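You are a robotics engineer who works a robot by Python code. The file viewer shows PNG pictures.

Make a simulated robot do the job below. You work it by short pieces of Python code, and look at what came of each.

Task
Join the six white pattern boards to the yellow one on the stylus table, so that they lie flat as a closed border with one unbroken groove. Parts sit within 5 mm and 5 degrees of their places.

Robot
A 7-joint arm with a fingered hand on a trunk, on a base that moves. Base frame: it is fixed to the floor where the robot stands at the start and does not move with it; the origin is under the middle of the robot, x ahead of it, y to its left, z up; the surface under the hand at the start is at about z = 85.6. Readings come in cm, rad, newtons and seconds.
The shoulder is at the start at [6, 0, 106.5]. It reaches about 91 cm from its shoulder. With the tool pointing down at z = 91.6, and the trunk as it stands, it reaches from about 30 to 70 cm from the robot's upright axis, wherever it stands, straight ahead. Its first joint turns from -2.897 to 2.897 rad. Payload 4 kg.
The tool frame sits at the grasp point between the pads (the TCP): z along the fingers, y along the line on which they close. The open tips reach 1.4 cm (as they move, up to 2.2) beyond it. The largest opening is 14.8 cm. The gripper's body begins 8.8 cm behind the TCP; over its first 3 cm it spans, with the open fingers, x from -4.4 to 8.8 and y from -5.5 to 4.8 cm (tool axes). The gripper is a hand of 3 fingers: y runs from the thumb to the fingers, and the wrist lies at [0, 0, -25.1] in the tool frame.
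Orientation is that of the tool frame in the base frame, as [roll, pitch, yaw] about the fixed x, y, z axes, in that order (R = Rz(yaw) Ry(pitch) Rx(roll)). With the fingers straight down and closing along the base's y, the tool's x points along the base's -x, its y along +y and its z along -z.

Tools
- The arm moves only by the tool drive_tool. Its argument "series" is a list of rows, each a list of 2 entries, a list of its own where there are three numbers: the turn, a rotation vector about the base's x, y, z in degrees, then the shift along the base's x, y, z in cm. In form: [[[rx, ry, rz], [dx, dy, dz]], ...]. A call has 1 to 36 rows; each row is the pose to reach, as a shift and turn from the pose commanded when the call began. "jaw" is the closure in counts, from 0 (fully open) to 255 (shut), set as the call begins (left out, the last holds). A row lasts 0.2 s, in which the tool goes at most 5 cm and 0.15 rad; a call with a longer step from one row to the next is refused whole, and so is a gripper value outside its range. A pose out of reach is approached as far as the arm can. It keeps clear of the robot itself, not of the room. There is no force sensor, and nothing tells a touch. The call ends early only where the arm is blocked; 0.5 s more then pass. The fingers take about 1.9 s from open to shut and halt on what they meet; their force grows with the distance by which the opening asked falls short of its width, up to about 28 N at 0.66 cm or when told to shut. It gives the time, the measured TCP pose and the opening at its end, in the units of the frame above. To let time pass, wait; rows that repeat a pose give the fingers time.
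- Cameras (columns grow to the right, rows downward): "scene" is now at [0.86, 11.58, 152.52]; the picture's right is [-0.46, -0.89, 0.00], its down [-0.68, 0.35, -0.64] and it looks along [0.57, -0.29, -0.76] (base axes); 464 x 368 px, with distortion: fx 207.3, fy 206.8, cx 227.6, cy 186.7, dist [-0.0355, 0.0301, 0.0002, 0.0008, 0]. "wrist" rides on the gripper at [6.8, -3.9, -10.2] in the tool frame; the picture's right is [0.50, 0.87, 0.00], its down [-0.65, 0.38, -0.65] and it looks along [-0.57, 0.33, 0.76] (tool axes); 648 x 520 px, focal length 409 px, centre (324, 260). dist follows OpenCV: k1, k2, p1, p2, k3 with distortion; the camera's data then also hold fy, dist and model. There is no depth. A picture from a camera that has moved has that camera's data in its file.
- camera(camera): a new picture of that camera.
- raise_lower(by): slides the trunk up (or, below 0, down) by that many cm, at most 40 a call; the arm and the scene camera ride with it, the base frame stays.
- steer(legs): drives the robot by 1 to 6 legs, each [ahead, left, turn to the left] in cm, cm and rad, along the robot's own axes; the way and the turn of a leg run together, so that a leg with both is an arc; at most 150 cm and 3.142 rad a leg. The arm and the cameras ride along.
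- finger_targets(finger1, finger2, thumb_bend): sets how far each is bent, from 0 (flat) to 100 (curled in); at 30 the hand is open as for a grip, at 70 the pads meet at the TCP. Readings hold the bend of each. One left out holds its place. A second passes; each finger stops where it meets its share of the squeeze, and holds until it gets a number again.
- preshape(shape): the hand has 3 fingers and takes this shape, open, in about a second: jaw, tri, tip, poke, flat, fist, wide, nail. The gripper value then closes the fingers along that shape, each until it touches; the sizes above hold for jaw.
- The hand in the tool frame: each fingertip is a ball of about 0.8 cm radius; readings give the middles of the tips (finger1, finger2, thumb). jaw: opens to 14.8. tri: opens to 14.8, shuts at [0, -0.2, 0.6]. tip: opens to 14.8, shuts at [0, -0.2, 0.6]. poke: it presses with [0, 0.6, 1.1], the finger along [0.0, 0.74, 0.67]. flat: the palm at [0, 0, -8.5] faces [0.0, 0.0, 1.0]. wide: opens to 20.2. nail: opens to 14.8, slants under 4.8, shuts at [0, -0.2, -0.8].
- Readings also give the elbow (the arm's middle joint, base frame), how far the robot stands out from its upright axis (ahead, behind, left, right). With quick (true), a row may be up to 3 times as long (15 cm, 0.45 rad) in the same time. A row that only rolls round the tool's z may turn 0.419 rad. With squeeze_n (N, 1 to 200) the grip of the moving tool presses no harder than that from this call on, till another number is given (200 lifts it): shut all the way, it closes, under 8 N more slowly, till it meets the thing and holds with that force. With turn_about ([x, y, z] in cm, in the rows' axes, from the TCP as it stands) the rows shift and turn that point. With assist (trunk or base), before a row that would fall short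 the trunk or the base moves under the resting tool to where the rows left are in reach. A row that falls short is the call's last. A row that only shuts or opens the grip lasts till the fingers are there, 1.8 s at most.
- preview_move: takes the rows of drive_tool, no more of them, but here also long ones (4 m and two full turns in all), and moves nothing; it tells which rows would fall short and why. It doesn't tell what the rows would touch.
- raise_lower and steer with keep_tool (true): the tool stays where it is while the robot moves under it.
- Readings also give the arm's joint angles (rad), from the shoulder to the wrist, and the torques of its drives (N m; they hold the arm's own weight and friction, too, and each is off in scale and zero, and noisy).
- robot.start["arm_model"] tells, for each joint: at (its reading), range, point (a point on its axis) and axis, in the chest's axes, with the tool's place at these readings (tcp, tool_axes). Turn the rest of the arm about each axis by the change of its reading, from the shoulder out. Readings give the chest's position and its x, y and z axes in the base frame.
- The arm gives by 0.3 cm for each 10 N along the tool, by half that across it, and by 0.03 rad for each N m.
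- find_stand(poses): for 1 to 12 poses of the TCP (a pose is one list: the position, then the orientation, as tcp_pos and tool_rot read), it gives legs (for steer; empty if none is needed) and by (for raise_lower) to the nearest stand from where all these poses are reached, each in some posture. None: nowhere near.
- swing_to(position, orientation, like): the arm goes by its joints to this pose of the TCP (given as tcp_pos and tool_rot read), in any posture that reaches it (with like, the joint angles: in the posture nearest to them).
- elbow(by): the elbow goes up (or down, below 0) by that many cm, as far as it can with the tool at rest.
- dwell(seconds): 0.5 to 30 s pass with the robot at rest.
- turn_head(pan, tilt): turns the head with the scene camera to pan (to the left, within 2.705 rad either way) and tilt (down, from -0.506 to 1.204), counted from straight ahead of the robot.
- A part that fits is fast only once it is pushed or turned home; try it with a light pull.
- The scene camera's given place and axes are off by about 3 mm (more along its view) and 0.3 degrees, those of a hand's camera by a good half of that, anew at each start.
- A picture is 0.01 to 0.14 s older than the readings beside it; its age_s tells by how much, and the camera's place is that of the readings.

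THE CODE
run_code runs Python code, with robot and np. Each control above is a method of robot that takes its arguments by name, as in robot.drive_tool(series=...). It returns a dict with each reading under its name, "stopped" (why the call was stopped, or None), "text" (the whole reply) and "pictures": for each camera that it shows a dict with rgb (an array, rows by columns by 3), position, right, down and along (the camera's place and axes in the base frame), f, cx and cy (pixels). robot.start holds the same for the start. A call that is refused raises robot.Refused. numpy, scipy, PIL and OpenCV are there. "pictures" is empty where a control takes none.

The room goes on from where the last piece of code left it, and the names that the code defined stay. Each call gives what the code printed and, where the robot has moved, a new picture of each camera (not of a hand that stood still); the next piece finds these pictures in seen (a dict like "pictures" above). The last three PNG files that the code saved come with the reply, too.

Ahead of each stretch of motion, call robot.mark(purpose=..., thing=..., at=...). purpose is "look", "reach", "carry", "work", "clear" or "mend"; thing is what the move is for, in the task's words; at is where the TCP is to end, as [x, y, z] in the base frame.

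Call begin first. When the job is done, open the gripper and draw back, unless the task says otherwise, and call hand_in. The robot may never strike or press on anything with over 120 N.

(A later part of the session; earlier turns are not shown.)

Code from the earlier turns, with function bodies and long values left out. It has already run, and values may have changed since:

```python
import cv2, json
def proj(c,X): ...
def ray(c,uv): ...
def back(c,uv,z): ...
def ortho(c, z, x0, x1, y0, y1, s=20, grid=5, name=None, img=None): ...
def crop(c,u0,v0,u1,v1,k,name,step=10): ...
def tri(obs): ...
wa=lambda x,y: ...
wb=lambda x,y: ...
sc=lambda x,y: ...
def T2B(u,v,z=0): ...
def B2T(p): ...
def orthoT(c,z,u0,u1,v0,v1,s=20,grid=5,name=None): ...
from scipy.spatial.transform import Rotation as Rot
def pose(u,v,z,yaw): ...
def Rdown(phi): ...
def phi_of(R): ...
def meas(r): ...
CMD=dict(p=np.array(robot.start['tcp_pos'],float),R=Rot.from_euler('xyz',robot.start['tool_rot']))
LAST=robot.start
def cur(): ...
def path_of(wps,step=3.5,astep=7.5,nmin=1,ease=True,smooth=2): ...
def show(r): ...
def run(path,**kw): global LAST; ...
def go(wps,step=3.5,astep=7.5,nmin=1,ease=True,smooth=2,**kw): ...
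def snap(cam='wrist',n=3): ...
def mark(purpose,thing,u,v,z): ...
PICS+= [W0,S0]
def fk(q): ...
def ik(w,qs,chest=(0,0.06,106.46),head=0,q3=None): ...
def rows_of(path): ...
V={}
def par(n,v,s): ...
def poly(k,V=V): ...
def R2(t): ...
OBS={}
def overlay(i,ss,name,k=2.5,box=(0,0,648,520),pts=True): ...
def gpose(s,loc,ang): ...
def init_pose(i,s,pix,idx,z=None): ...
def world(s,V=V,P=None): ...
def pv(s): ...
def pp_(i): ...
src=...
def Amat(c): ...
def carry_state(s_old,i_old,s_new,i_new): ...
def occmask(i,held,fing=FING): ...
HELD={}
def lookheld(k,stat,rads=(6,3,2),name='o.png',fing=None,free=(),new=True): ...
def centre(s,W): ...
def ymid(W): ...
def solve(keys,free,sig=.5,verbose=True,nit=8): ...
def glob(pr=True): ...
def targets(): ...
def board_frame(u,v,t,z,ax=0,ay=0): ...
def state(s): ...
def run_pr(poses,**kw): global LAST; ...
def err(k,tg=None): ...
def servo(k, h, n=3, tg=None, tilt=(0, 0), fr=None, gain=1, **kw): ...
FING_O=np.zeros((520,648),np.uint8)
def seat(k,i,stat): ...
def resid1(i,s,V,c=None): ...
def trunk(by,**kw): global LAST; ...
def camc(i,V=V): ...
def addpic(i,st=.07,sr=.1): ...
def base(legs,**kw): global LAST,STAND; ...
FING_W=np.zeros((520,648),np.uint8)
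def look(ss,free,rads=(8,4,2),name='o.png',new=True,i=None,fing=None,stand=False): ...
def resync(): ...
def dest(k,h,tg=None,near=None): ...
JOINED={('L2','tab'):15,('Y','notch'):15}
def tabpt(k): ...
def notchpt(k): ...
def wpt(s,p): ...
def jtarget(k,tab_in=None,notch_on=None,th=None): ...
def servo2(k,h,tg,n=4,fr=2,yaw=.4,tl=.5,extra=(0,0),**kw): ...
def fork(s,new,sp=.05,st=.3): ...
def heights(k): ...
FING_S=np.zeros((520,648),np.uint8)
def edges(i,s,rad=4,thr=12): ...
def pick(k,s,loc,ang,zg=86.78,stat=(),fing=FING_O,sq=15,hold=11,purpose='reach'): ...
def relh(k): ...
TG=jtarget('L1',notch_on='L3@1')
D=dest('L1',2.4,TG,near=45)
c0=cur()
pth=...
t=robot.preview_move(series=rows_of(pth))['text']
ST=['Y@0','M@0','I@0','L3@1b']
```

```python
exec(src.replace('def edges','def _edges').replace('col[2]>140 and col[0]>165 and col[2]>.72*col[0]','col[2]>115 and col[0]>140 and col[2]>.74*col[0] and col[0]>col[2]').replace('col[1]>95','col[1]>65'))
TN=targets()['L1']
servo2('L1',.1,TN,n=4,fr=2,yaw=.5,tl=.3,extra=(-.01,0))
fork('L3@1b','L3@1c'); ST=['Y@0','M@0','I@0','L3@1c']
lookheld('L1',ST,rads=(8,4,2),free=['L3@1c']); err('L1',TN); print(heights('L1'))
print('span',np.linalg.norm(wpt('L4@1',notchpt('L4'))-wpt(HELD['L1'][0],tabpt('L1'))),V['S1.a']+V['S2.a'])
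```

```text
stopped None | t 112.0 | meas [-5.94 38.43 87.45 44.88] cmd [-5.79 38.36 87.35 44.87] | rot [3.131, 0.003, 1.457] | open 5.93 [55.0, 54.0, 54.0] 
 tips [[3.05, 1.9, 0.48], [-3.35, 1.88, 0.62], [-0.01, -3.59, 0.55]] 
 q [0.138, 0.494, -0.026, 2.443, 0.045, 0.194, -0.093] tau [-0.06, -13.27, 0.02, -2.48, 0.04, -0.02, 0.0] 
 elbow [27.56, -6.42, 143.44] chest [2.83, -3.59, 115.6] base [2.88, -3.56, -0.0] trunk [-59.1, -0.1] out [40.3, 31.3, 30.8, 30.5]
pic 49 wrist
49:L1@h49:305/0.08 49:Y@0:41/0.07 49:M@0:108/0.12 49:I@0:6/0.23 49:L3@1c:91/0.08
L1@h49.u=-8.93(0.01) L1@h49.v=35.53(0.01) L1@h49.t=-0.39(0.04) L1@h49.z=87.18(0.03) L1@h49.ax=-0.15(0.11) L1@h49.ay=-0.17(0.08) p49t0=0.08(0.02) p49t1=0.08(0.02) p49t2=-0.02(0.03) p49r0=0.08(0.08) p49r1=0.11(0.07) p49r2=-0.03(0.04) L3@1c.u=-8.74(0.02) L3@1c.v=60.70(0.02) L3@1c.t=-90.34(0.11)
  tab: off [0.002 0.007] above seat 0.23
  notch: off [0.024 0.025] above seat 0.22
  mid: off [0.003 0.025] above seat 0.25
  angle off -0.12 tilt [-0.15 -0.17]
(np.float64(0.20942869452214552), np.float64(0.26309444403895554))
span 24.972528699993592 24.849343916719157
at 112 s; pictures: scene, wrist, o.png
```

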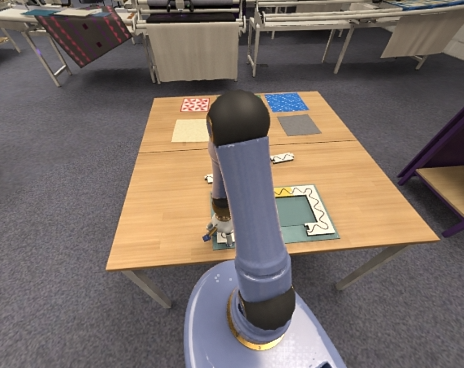

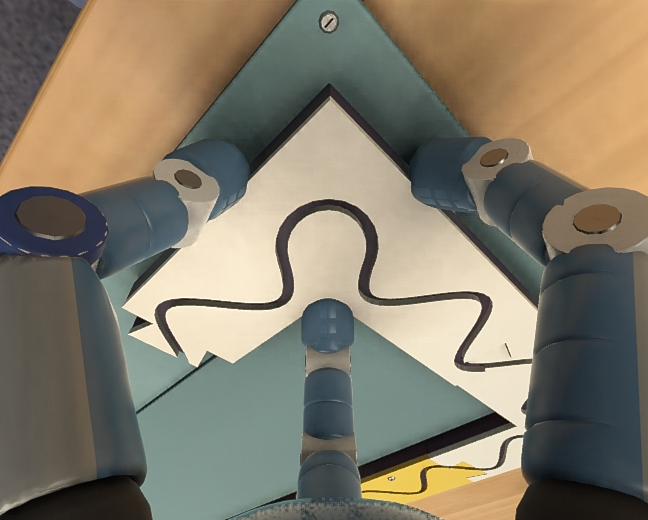

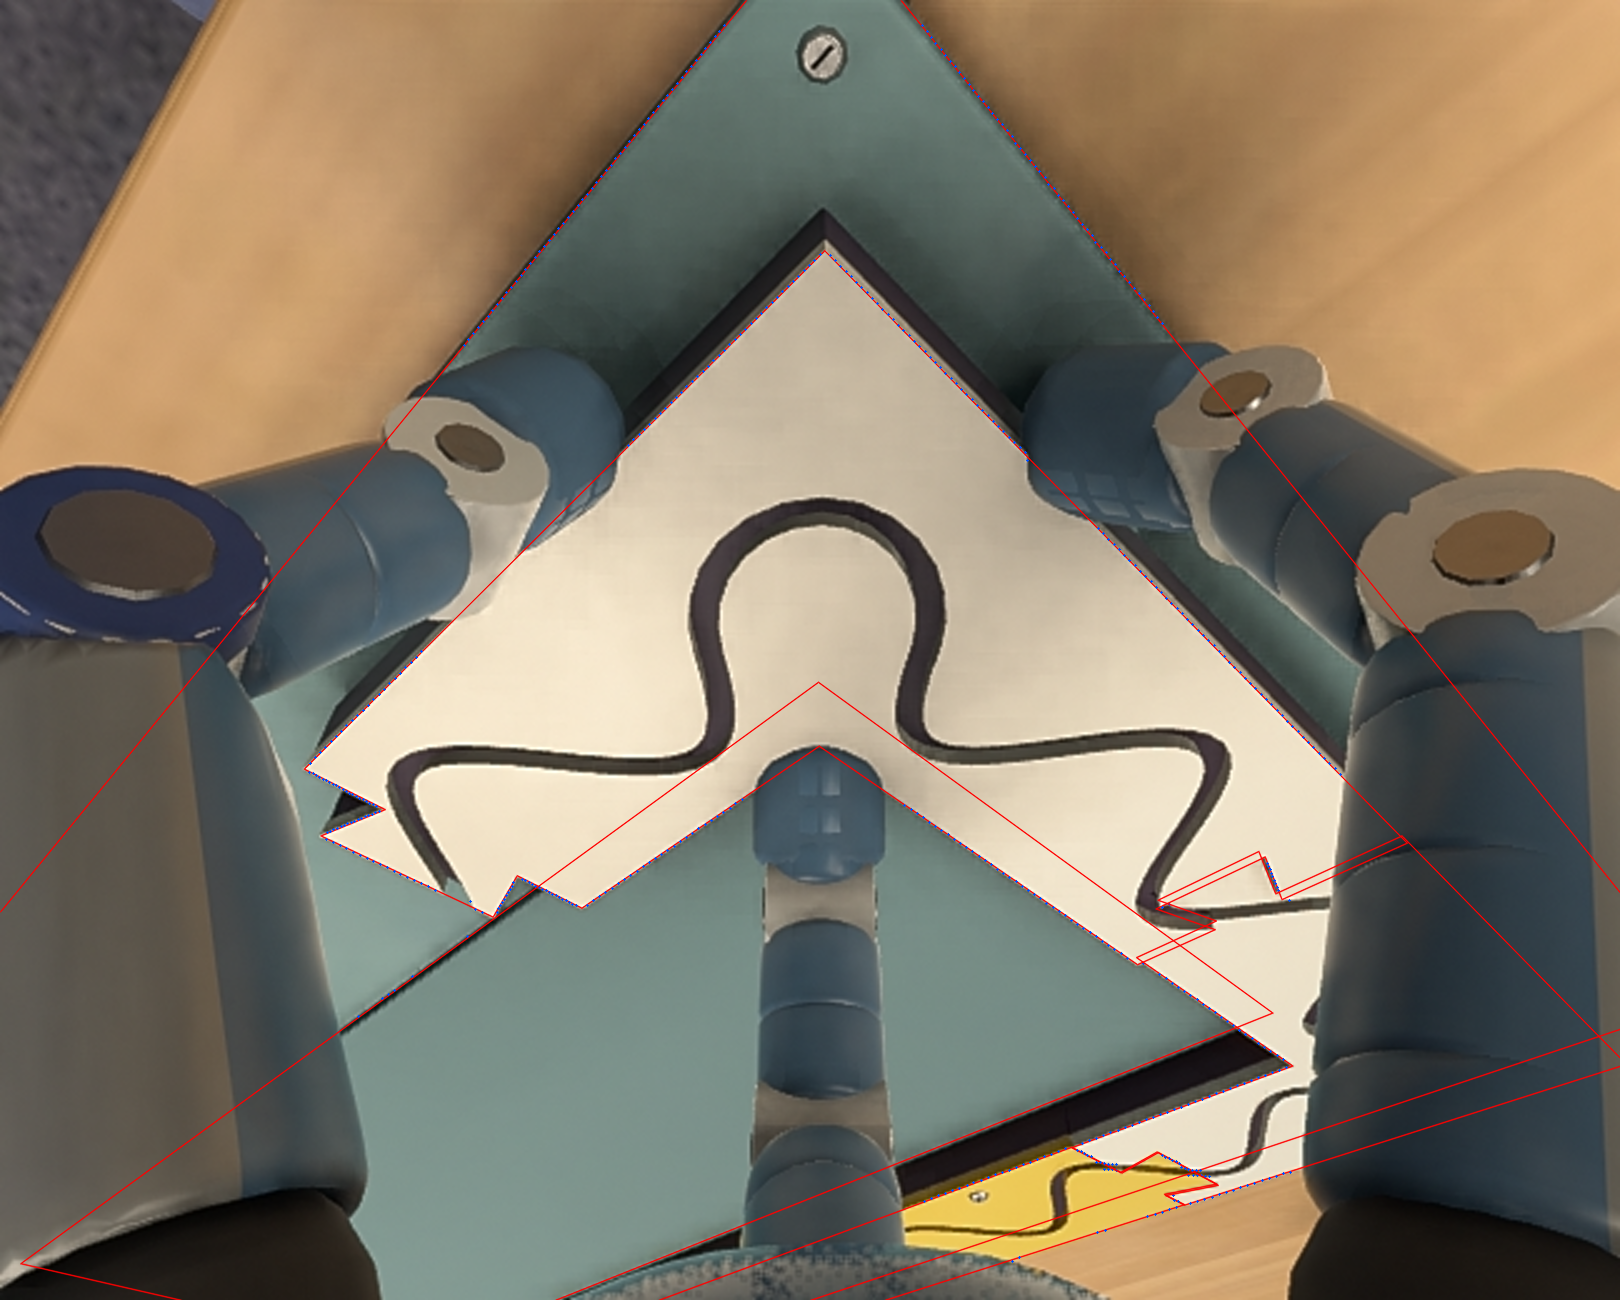

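```python
run_pr([(CMD['p']+[0,0,-.18],CMD['R'])]*2)
lookheld('L1',ST,rads=(6,2),name=None); err('L1',TN); print(heights('L1'))
if heights('L1')[1]<.2:
    mark('clear','white corner board',*cur()[:2],93)
    run_pr([(CMD['p']+[0,0,.06],CMD['R'])],jaw=105)
    JOINED[('L1','notch')]=JOINED[('L3','tab')]=len(PICS)
    fork('L3@1c','L3@1d'); ST=['Y@0','M@0','I@0','L3@1d']
    s,i=lookheld('L1',ST,rads=(8,4,2),fing=FING_O,free=['L3@1d']); err('L1',TN)
crop(PICS[-1],400,270,560,430,7,'a.png')
```

```text
stopped None | t 112.4 | meas [-6.04 38.5  87.33 44.88] cmd [-5.79 38.36 87.17 44.87] | rot [3.131, 0.005, 1.457] | open 5.93 [55.0, 54.0, 54.0] 
 tips [[3.05, 1.9, 0.48], [-3.35, 1.88, 0.62], [-0.01, -3.59, 0.55]] 
 q [0.136, 0.499, -0.028, 2.443, 0.045, 0.188, -0.091] tau [-0.45, -12.17, -0.2, -2.36, -0.02, -0.03, 0.06] 
 elbow [27.9, -6.24, 143.5] chest [2.81, -3.59, 115.61] base [2.88, -3.56, -0.0] trunk [-59.1, -0.1] out [40.3, 31.3, 30.8, 30.5]
pic 50 wrist
50:L1@h50:301/0.08 50:Y@0:42/0.08 50:M@0:108/0.12 50:I@0:5/0.26 50:L3@1c:92/0.08
L1@h50.u=-8.93(0.01) L1@h50.v=35.53(0.01) L1@h50.t=-0.39(0.03) L1@h50.z=87.06(0.02) L1@h50.ax=-0.04(0.10) L1@h50.ay=-0.07(0.07) p50t0=-0.01(0.01) p50t1=-0.14(0.01) p50t2=0.03(0.02) p50r0=0.04(0.06) p50r1=0.06(0.06) p50r2=0.02(0.02)
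  tab: off [0.004 0.004] above seat 0.12
  notch: off [0.026 0.022] above seat 0.11
  mid: off [0.005 0.022] above seat 0.12
  angle off -0.12 tilt [-0.04 -0.07]
(np.float64(0.10778855469798998), np.float64(0.12732105361293122))
stopped None | t 114.0 | meas [-6.02 38.33 87.27 44.88] cmd [-5.79 38.36 87.23 44.87] | rot [3.131, 0.005, 1.457] | open 8.79 [47.0, 45.0, 46.0] 
 tips [[4.44, 2.57, 0.62], [-4.7, 2.66, 0.54], [-0.09, -5.13, 0.61]] 
 q [0.136, 0.497, -0.028, 2.447, 0.045, 0.185, -0.091] tau [-0.66, -13.32, -0.16, -2.25, -0.04, 0.32, 0.08] 
 elbow [27.9, -6.24, 143.5] chest [2.82, -3.59, 115.6] base [2.88, -3.56, -0.0] trunk [-59.1, -0.1] out [40.5, 31.3, 30.8, 30.5]
pic 51 wrist
51:L1@h51:424/0.05 51:Y@0:43/0.11 51:M@0:129/0.16 51:I@0:8/0.08 51:L3@1d:97/0.07
L1@h51.u=-9.04(0.00) L1@h51.v=35.41(0.00) L1@h51.t=-0.54(0.03) L1@h51.z=86.94(0.03) L1@h51.ax=-0.10(0.09) L1@h51.ay=-0.02(0.07) p51t0=-0.10(0.01) p51t1=-0.06(0.01) p51t2=-0.08(0.03) p51r0=0.11(0.08) p51r1=0.05(0.05) p51r2=-0.02(0.02) L3@1d.u=-8.77(0.02) L3@1d.v=60.69(0.02) L3@1d.t=-90.70(0.10)
  tab: off [-0.097 -0.141] above seat -0.01
  notch: off [-0.048 -0.101] above seat -0.0
  mid: off [-0.095 -0.101] above seat 0.0
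  angle off -0.26 tilt [-0.1  -0.02]
at 114 s; pictures: scene, wrist, o.png, a.png
```

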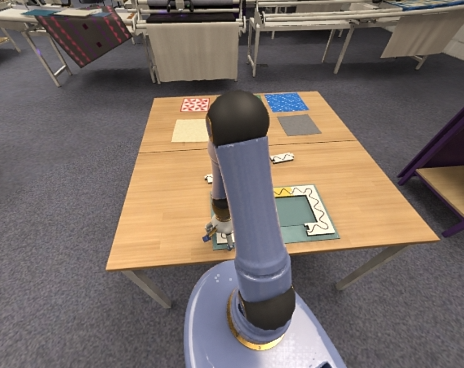

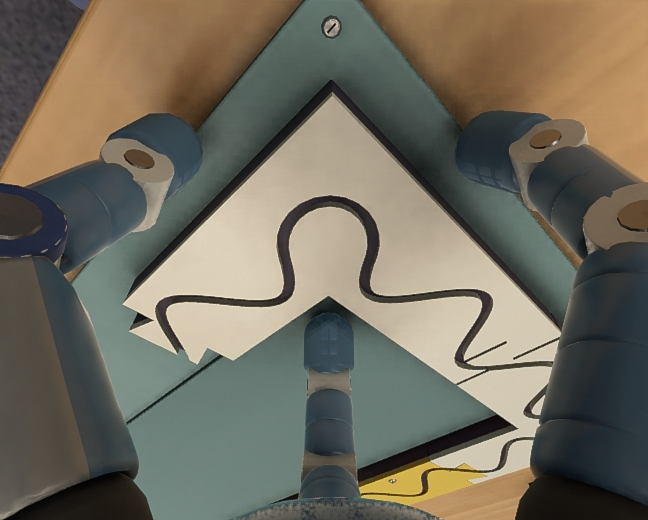

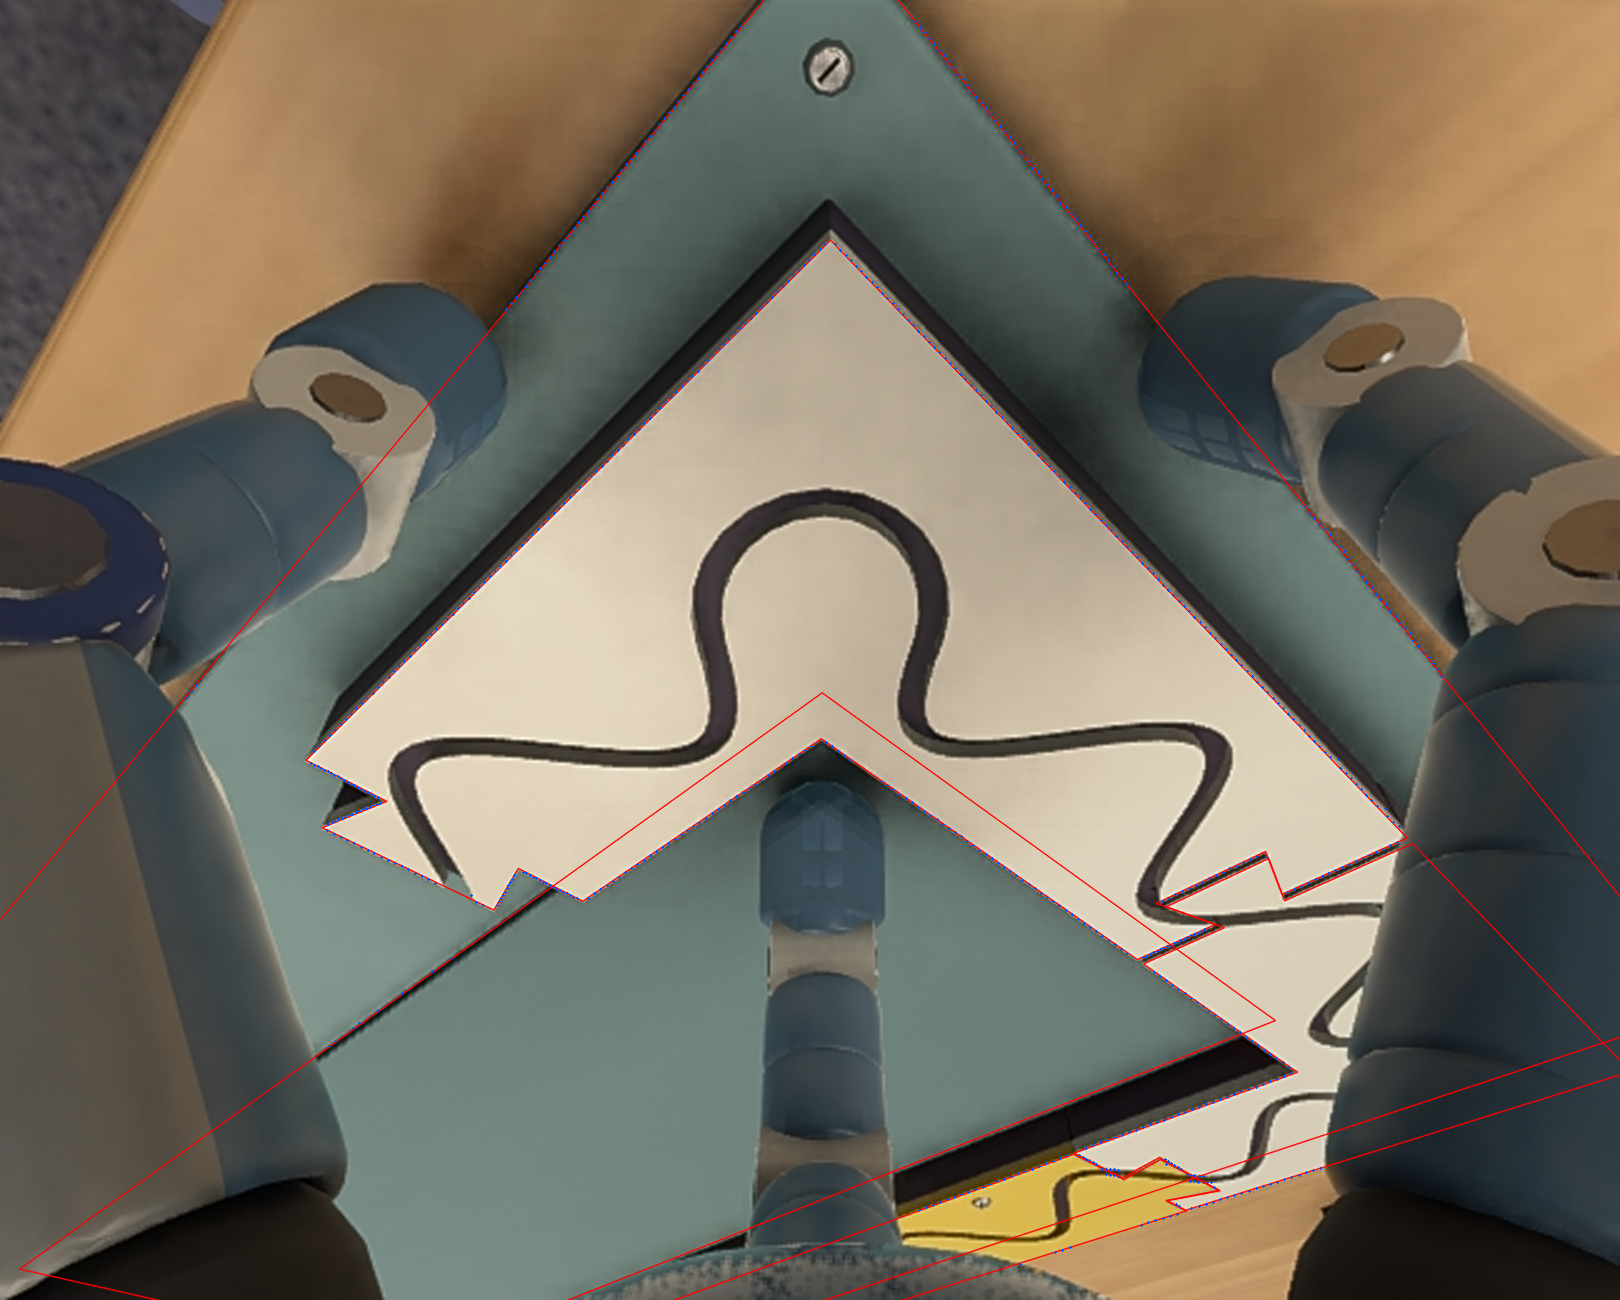

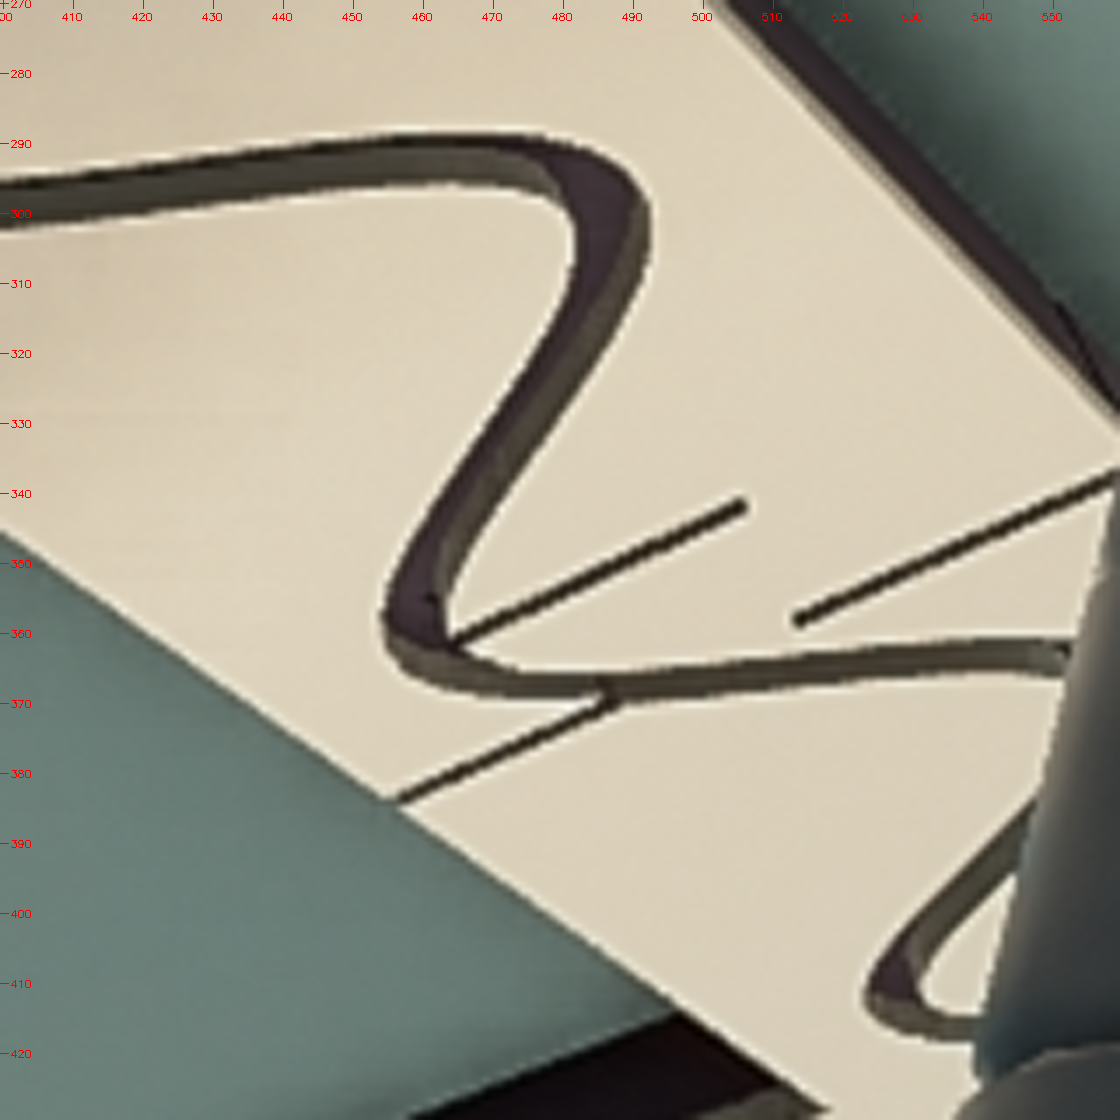

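```python
seat('L1',51,ST); sd=glob(False); print({n:round(V[n],3) for n in pv('L1@1')+pv('L3@1d')},np.round(targets()['L1'],3))
LOC=(6.8,1.43)
u,v,ph=gpose('S1@0',LOC,210); ph-=360; c0=cur(); print(u,v,ph)
pth=path_of([(c0[0],c0[1],90.5,c0[3]),(c0[0],c0[1]+5,94,c0[3]-2),(u-1.2,v-2,94,ph)],step=3)
t=robot.preview_move(series=rows_of(np.vstack([pth,[u,v,86.5,ph],[u,v,92,ph],[2,55,92,-60],[8.8,37,92,-150],[8.8,37,87,-150]])))['text']; print(len(pth),t)
if t.startswith('every'):
    mark('reach','white straight board',u,v,86.55)
    r=run(pth,jaw=78)
    FING_M=FING_O|FING_W
    fork('S1@0','S1@0b',1,5); look(['S1@0b'],['S1@0b'],fing=FING_M)
```

```text
{'L1@1.u': -9.031, 'L1@1.v': 35.407, 'L1@1.t': -0.537, 'L3@1d.u': -8.79, 'L3@1d.v': 60.636, 'L3@1d.t': -90.542} [-8.92  35.491 -0.253]
-5.2874120283265444 71.87047050674872 35.07172997069932
14 every row is in reach
fingertips at the last pose, as now bent (base frame): [[27.3, -24.7, 86.5], [30.5, -16.2, 86.5], [36.0, -23.4, 86.4]]
stopped None | t 117.2 | meas [-6.65 70.08 94.17 35.37] cmd [-6.49 69.87 94.   35.07] | rot [3.14, -0.003, 1.291] | open 9.94 [42.0, 42.0, 44.0] 
 tips [[5.15, 2.99, 0.62], [-5.16, 2.94, 0.62], [-0.08, -5.86, 0.56]] 
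 q [0.229, 1.004, -0.072, 1.038, 0.072, 1.098, -0.021] tau [-0.15, -24.78, -0.29, -7.15, 0.05, 0.11, -0.03] 
 elbow [38.19, -10.85, 130.37] chest [2.82, -3.59, 115.6] base [2.88, -3.56, -0.0] trunk [-59.1, -0.1] out [71.3, 31.3, 30.8, 30.5]
pic 52 wrist
52:S1@0b:305/0.09
S1@0b.u=1.41 S1@0b.v=73.86 S1@0b.t=185.07 p52t0=0.00 p52t1=0.00 p52t2=-0.05 p52r0=-0.08 p52r1=0.18 p52r2=0.00
at 117 s; pictures: scene, wrist, o.png
```

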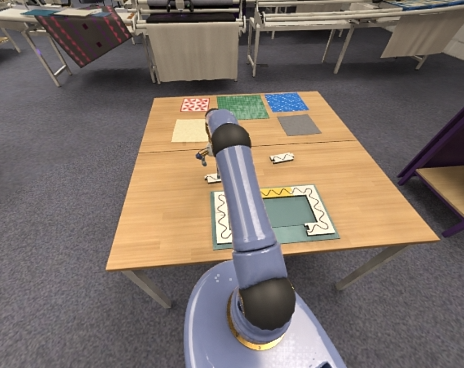

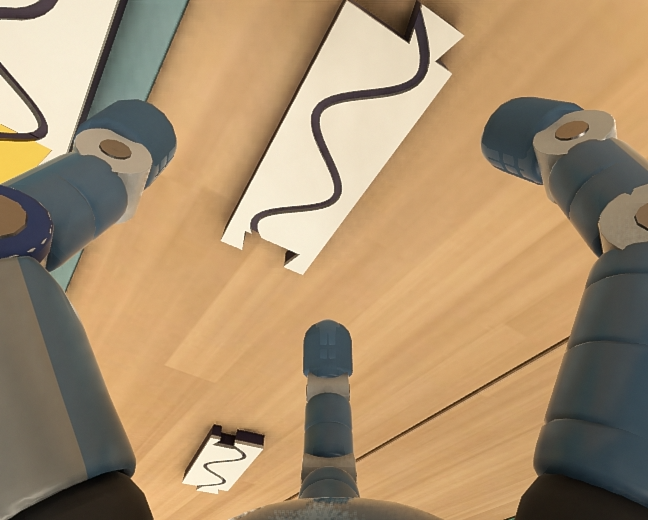

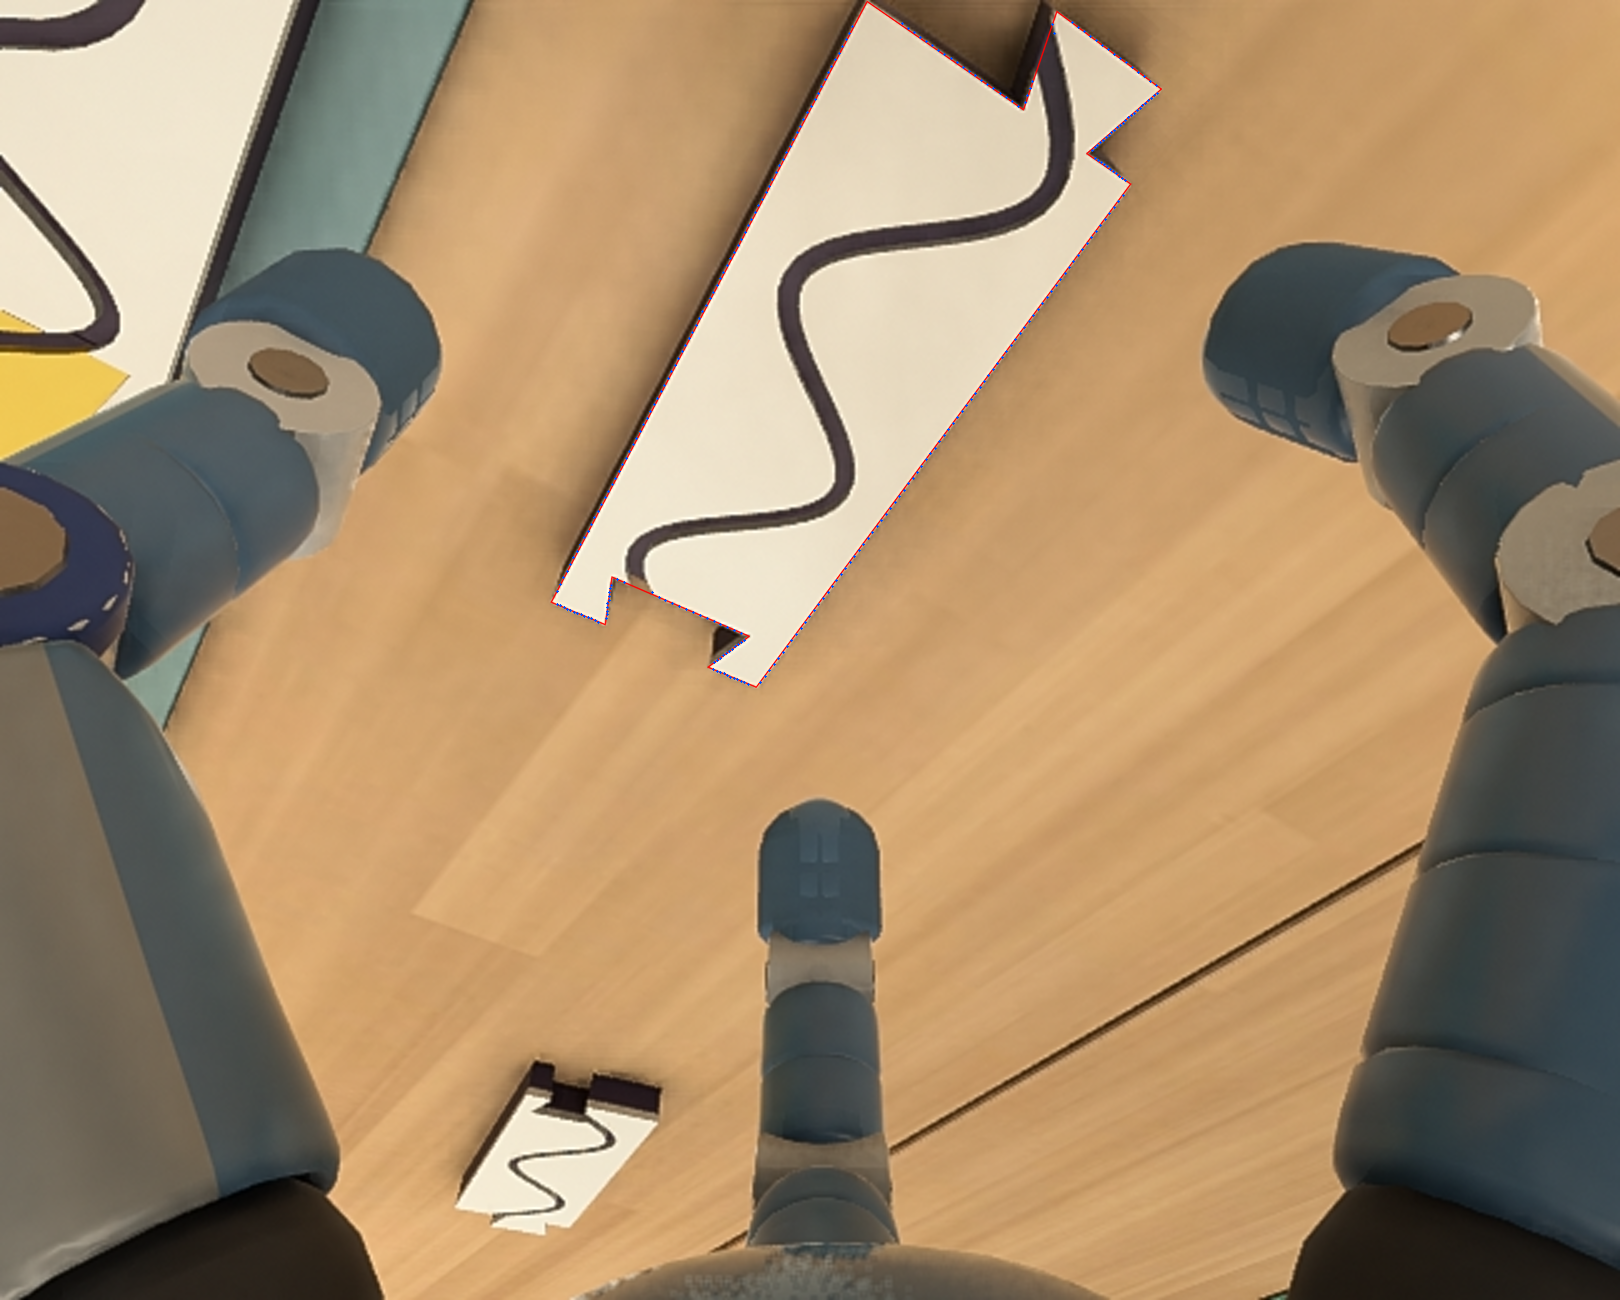

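```python
def free6(k,s,fing,rads=(8,4,2),name=None):
    snap(); i=len(PICS)-1; addpic(i,.001,.1); h=f'{k}@h{i}'
    for n in 'uvt': par(f'{h}.{n}',V[f'{s}.{n}'],1 if n!='t' else 5)
    par(h+'.z',V['zW'],.5);par(h+'.ax',0,.05);par(h+'.ay',0,.05); HELD[k]=(h,i)
    lookheld(k,[],rads=rads,new=False,fing=fing,name=name); print('relh',round(relh(k),2)); return h,i
def pick2(k,s,loc,ang,rh=.2,fing=None,sq=22,purpose='reach'):
    u,v,ph=gpose(s,loc,ang); ph=CMD['phi']+(ph-CMD['phi']+180)%360-180
    mark(purpose,'white straight board',u,v,86.55)
    d=meas(LAST)-cur()
    r=go([(u-d[0]*.5,v-d[1]*.5,88.6,ph)],step=2,nmin=4)
    h,i=free6(k,s,fing)
    if len(OBS[(i,h)])<150 or np.hypot(V[h+'.u']-V[s+'.u'],V[h+'.v']-V[s+'.v'])>.5 or np.median(abs(resid1(i,h,V)))>.3: print('MOVED?'); overlay(i,[h],'o.png'); return False
    u,v,_=gpose(h,loc,ang); m=meas(LAST); c=cur()
    r=go([(c[0]+u-m[0],c[1]+v-m[1],c[2]-relh(k)+rh,ph)],step=1,nmin=3)
    h,i=free6(k,h,fing); x=relh(k)
    if x>.7: print('HIGH'); overlay(i,[h],'o.png'); return False
    c=cur()+[0,0,np.clip(rh-x,-.25,.1) if abs(rh-x)>.08 else 0,0]
    r=run([c]*11,jaw=255,squeeze_n=sq)
    lookheld(k,[],rads=(12,6,2),fing=FING_S); print('relh',relh(k)); return True
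ok=pick2('S1','S1@0b',LOC,210,fing=FING_M)
```

```text
stopped None | t 118.6 | meas [-5.43 71.91 88.68 35.37] cmd [-5.15 71.73 88.6  35.07] | rot [3.138, -0.003, 1.291] | open 9.94 [42.0, 42.0, 44.0] 
 tips [[5.15, 2.99, 0.62], [-5.16, 2.94, 0.62], [-0.08, -5.86, 0.56]] 
 q [0.26, 1.155, -0.068, 0.908, 0.075, 1.077, -0.042] tau [0.05, -25.9, -0.5, -6.9, 0.0, 0.07, -0.03] 
 elbow [39.91, -11.96, 125.87] chest [2.83, -3.59, 115.6] base [2.88, -3.56, -0.0] trunk [-59.1, -0.1] out [72.5, 31.3, 30.8, 30.5]
pic 53 wrist
53:S1@h53:320/0.05
S1@h53.u=1.36(0.02) S1@h53.v=73.95(0.03) S1@h53.t=185.14(0.10) S1@h53.z=86.30(0.01) S1@h53.ax=0.03(0.05) S1@h53.ay=-0.02(0.05) p53t0=-0.00(0.00) p53t1=-0.00(0.00) p53t2=0.00(0.00) p53r0=-0.08(0.07) p53r1=0.12(0.07) p53r2=-0.00(0.10)
relh 2.31
stopped None | t 120.0 | meas [-4.94 71.82 86.61 35.37] cmd [-5.01 71.75 86.49 35.07] | rot [3.138, -0.003, 1.291] | open 9.94 [42.0, 42.0, 44.0] 
 tips [[5.15, 2.99, 0.62], [-5.16, 2.94, 0.62], [-0.08, -5.86, 0.56]] 
 q [0.264, 1.189, -0.066, 0.911, 0.075, 1.04, -0.047] tau [-0.14, -25.68, -0.34, -6.75, 0.03, 0.05, 0.04] 
 elbow [39.93, -12.2, 124.87] chest [2.83, -3.59, 115.6] base [2.88, -3.56, -0.0] trunk [-59.1, -0.1] out [72.4, 31.3, 30.8, 30.5]
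pic 54 wrist
54:S1@h54:338/0.05
S1@h54.u=1.25(0.02) S1@h54.v=73.99(0.03) S1@h54.t=185.14(0.10) S1@h54.z=86.36(0.01) S1@h54.ax=0.01(0.05) S1@h54.ay=-0.01(0.05) p54t0=-0.00(0.00) p54t1=-0.00(0.00) p54t2=-0.00(0.00) p54r0=-0.03(0.06) p54r1=0.06(0.07) p54r2=-0.00(0.10)
relh 0.18
stopped None | t 123.9 | meas [-5.13 71.81 86.74 35.37] cmd [-5.01 71.75 86.49 35.07] | rot [3.136, -0.005, 1.291] | open 6.79 [60.0, 51.0, 46.0] 
 tips [[2.07, 1.39, 0.75], [-3.71, 2.11, 0.55], [-0.05, -5.37, 0.65]] 
 q [0.264, 1.187, -0.065, 0.913, 0.077, 1.038, -0.047] tau [0.64, -25.24, -0.43, -6.11, -0.07, 0.13, 0.01] 
 elbow [39.93, -12.2, 124.87] chest [2.82, -3.58, 115.6] base [2.88, -3.56, -0.0] trunk [-59.1, -0.1] out [71.2, 31.3, 30.8, 30.5]
pic 55 wrist
Traceback (most recent call last):
  File "code60", line 21, in <module>
    ok=pick2('S1','S1@0b',LOC,210,fing=FING_M)
  File "code60", line 20, in pick2
    lookheld(k,[],rads=(12,6,2),fing=FING_S); print('relh',relh(k)); return True
    ~~~~~~~~^^^^^^^^^^^^^^^^^^^^^^^^^^^^^^^^
  File "code17", line 28, in lookheld
    sd=solve(ks,fr,verbose=rad==rads[-1])
  File "code18", line 19, in solve
    r=np.concatenate([resid1(i,s,V,cs[i]) for i,s in keys]); ex=np.array([g(V) for g in EXTRA])
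ValueError: need at least one array to concatenate
at 124 s; pictures: scene, wrist
```

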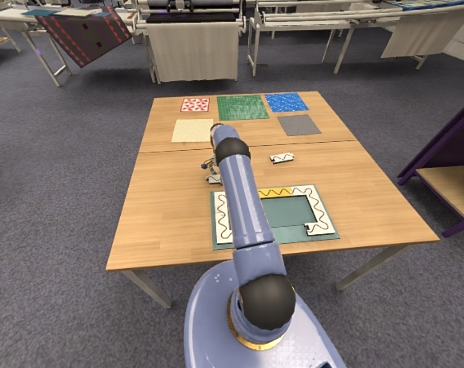

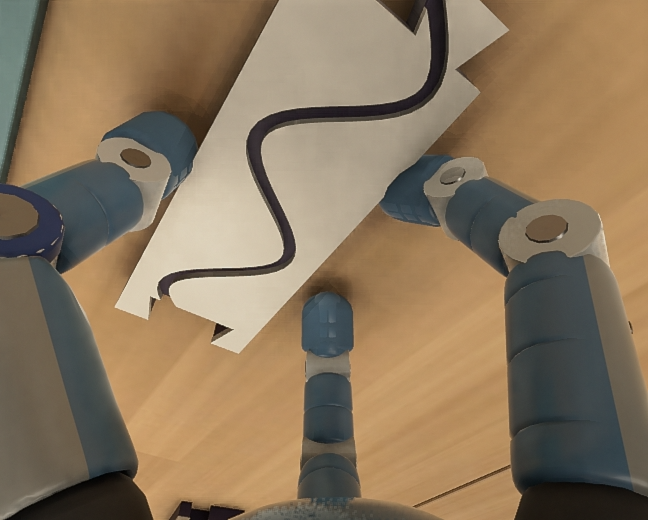

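```python
s,i=HELD['S1']
init_pose(i,s,[(114.5,307),(147.5,319),(210,342),(238,353),(479,92),(508,31)],[7,8,11,0,1,3])
par(s+'.z',V['zW'],.5);par(s+'.ax',0,3);par(s+'.ay',0,3)
FZ=np.zeros((520,648),np.uint8); cv2.circle(FZ,(170,150),38,1,-1); cv2.circle(FZ,(410,190),40,1,-1)
lookheld('S1',[],rads=(6,4,2),fing=FZ,new=False); print(relh('S1'))
def tips_local(k):
    R=Rot.from_euler('xyz',LAST['tool_rot']); X=np.array(LAST['tcp_pos'])+R.apply(LAST['fingertips']); st=state(HELD[k][0])
    o,Rb=board_frame(*st); return (Rb.inv().apply(X-o)+[3,3,0]).round(2)
print(tips_local('S1'))
```

```text
S1@h55 [ 2.02476513 72.31750054] -179.77404265557652 0.32225191428858047
55:S1@h55:336/0.06
S1@h55.u=2.30(0.10) S1@h55.v=72.40(0.11) S1@h55.t=-179.74(0.15) S1@h55.z=86.35(0.10) S1@h55.ax=0.10(0.15) S1@h55.ay=0.44(0.18) p55t0=0.00(0.10) p55t1=0.00(0.10) p55t2=-0.00(0.10) p55r0=0.00(0.15) p55r1=0.00(0.15) p55r2=0.00(0.15)
0.32630798753346824
[[ 9.61 -0.65 -0.32]
 [ 3.92 -1.88 -0.13]
 [ 6.9   5.9  -0.32]]
at 124 s; pictures: o.png
```

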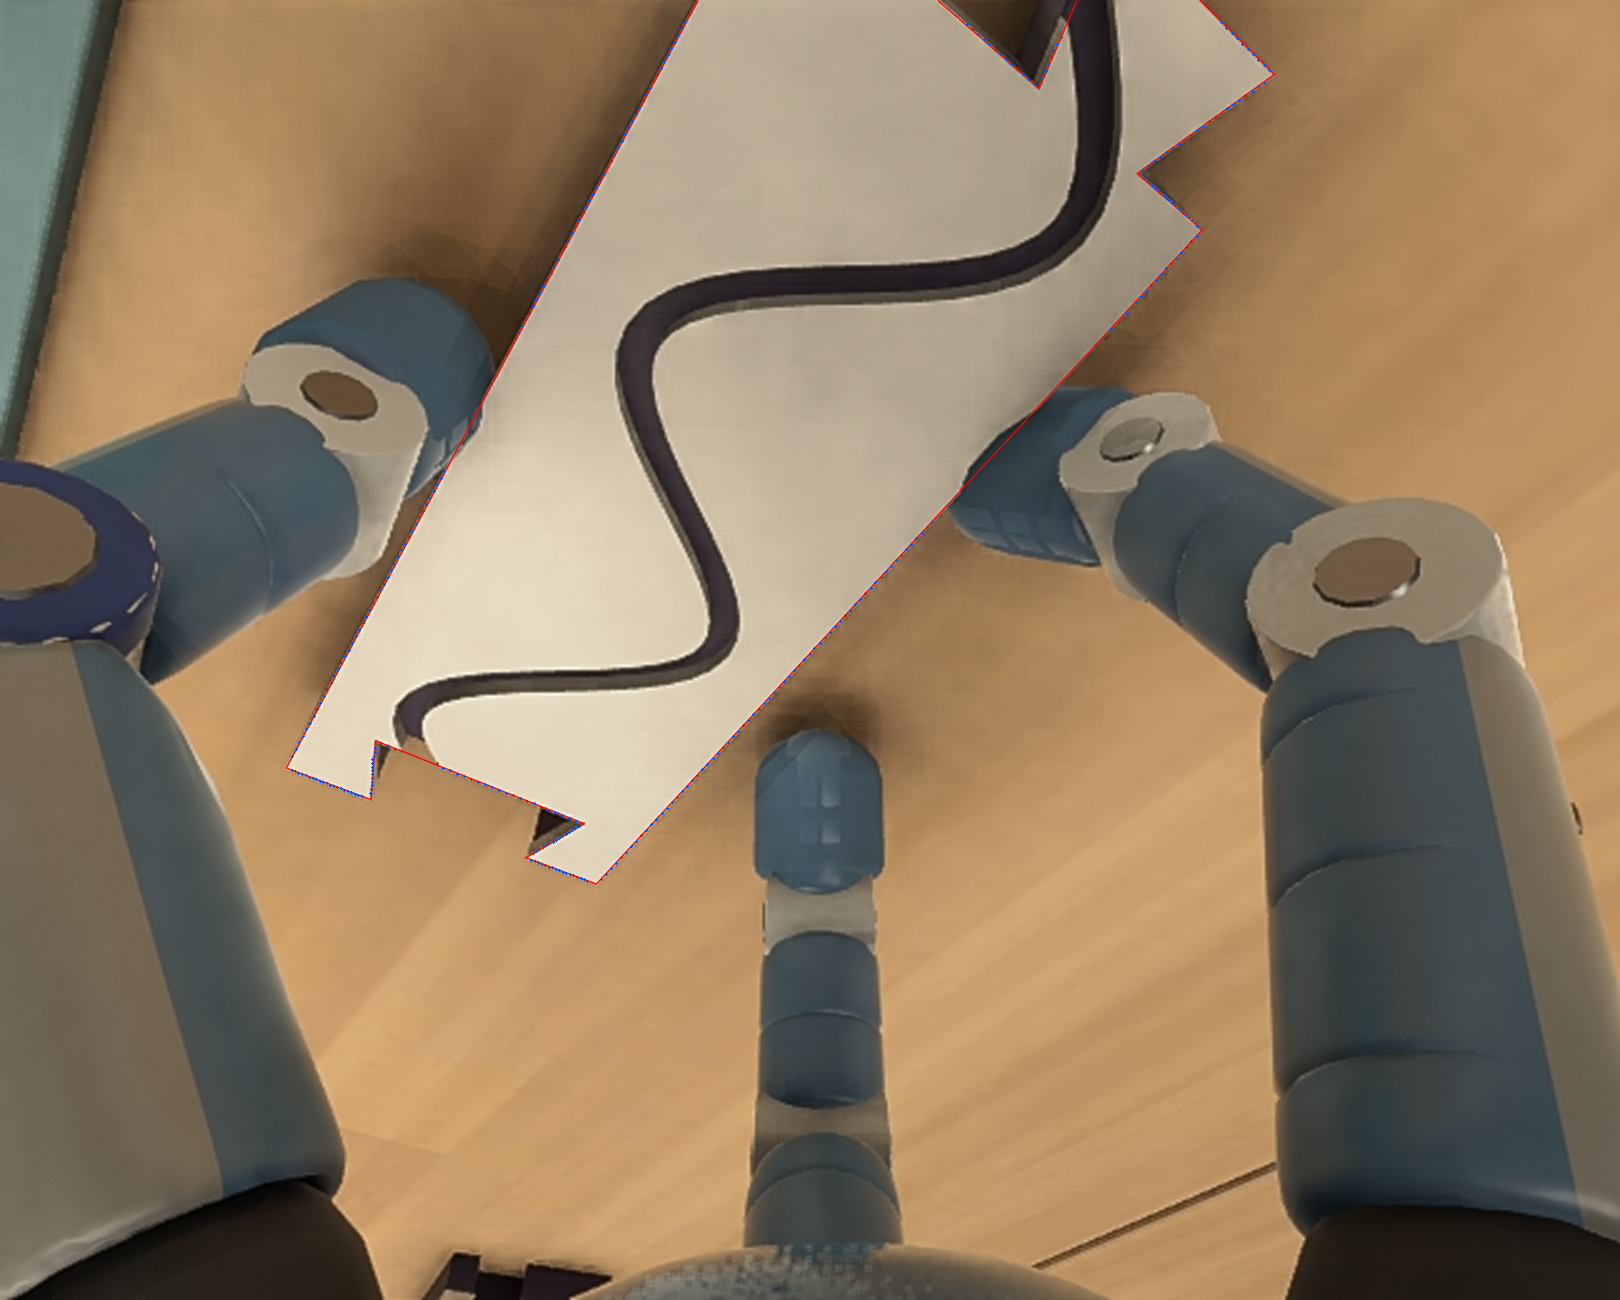

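```python
def fingers(**kw):
    global LAST
    r=robot.finger_targets(**kw); LAST=r; show(r); return r
mark('mend','white straight board',*cur()[:2],86.65)
fingers(finger1=52,finger2=52)
run([cur()+[0,0,.13,0]])
fingers(thumb_bend=70)
lookheld('S1',[],rads=(25,12,6,2),fing=FING_S); print(relh('S1')); print(tips_local('S1'))
```

```text
stopped None | t 125.2 | meas [-5.09 71.79 86.76 35.37] cmd [-5.01 71.75 86.49 35.07] | rot [3.136, -0.005, 1.291] | open 6.68 [52.0, 52.0, 46.0] 
 tips [[3.42, 2.18, 0.79], [-3.58, 2.08, 0.57], [-0.05, -5.37, 0.65]] 
 q [0.264, 1.187, -0.065, 0.913, 0.077, 1.038, -0.047] tau [-0.32, -25.1, -0.08, -6.41, 0.13, -0.1, -0.03] 
 elbow [39.93, -12.2, 124.87] chest [2.81, -3.59, 115.61] base [2.88, -3.56, -0.0] trunk [-59.1, -0.1] out [71.8, 31.3, 30.8, 30.5]
stopped None | t 125.9 | meas [-5.05 71.62 86.69 35.37] cmd [-5.01 71.75 86.62 35.07] | rot [3.136, -0.005, 1.291] | open 6.84 [51.0, 52.0, 46.0] 
 tips [[3.53, 2.33, 0.84], [-3.58, 2.08, 0.57], [0.0, -5.28, 0.59]] 
 q [0.264, 1.183, -0.065, 0.916, 0.077, 1.038, -0.047] tau [-0.34, -24.95, -0.65, -7.31, -0.02, 0.14, 0.06] 
 elbow [40.12, -12.26, 124.96] chest [2.83, -3.59, 115.6] base [2.88, -3.56, -0.0] trunk [-59.1, -0.1] out [71.8, 31.3, 30.8, 30.5]
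stopped None | t 127.2 | meas [-5.07 71.48 87.18 35.37] cmd [-5.01 71.75 86.62 35.07] | rot [-3.135, -0.005, 1.291] | open 5.77 [52.0, 52.0, 62.0] 
 tips [[3.28, 2.29, 0.85], [-3.58, 2.08, 0.57], [0.02, -4.28, 1.36]] 
 q [0.264, 1.187, -0.066, 0.899, 0.075, 1.065, -0.045] tau [0.05, -19.84, -0.42, -5.73, -0.02, -0.83, -0.04] 
 elbow [40.05, -12.38, 124.76] chest [2.73, -3.59, 115.57] base [2.88, -3.56, -0.0] trunk [-59.1, -0.1] out [71.7, 31.3, 30.8, 30.5]
pic 56 wrist
56:S1@h56:319/0.08
S1@h56.u=2.16(0.10) S1@h56.v=73.59(0.11) S1@h56.t=-176.19(0.15) S1@h56.z=86.34(0.10) S1@h56.ax=-0.14(0.15) S1@h56.ay=-3.21(0.17) p56t0=-0.01(0.10) p56t1=0.00(0.10) p56t2=0.01(0.10) p56r0=-0.00(0.15) p56r1=0.01(0.15) p56r2=-0.01(0.15)
0.7851529427778985
[[10.7  -0.56 -0.19]
 [ 3.84 -0.56  0.04]
 [ 7.27  5.94 -0.32]]
at 127 s; pictures: scene, wrist, o.png
```

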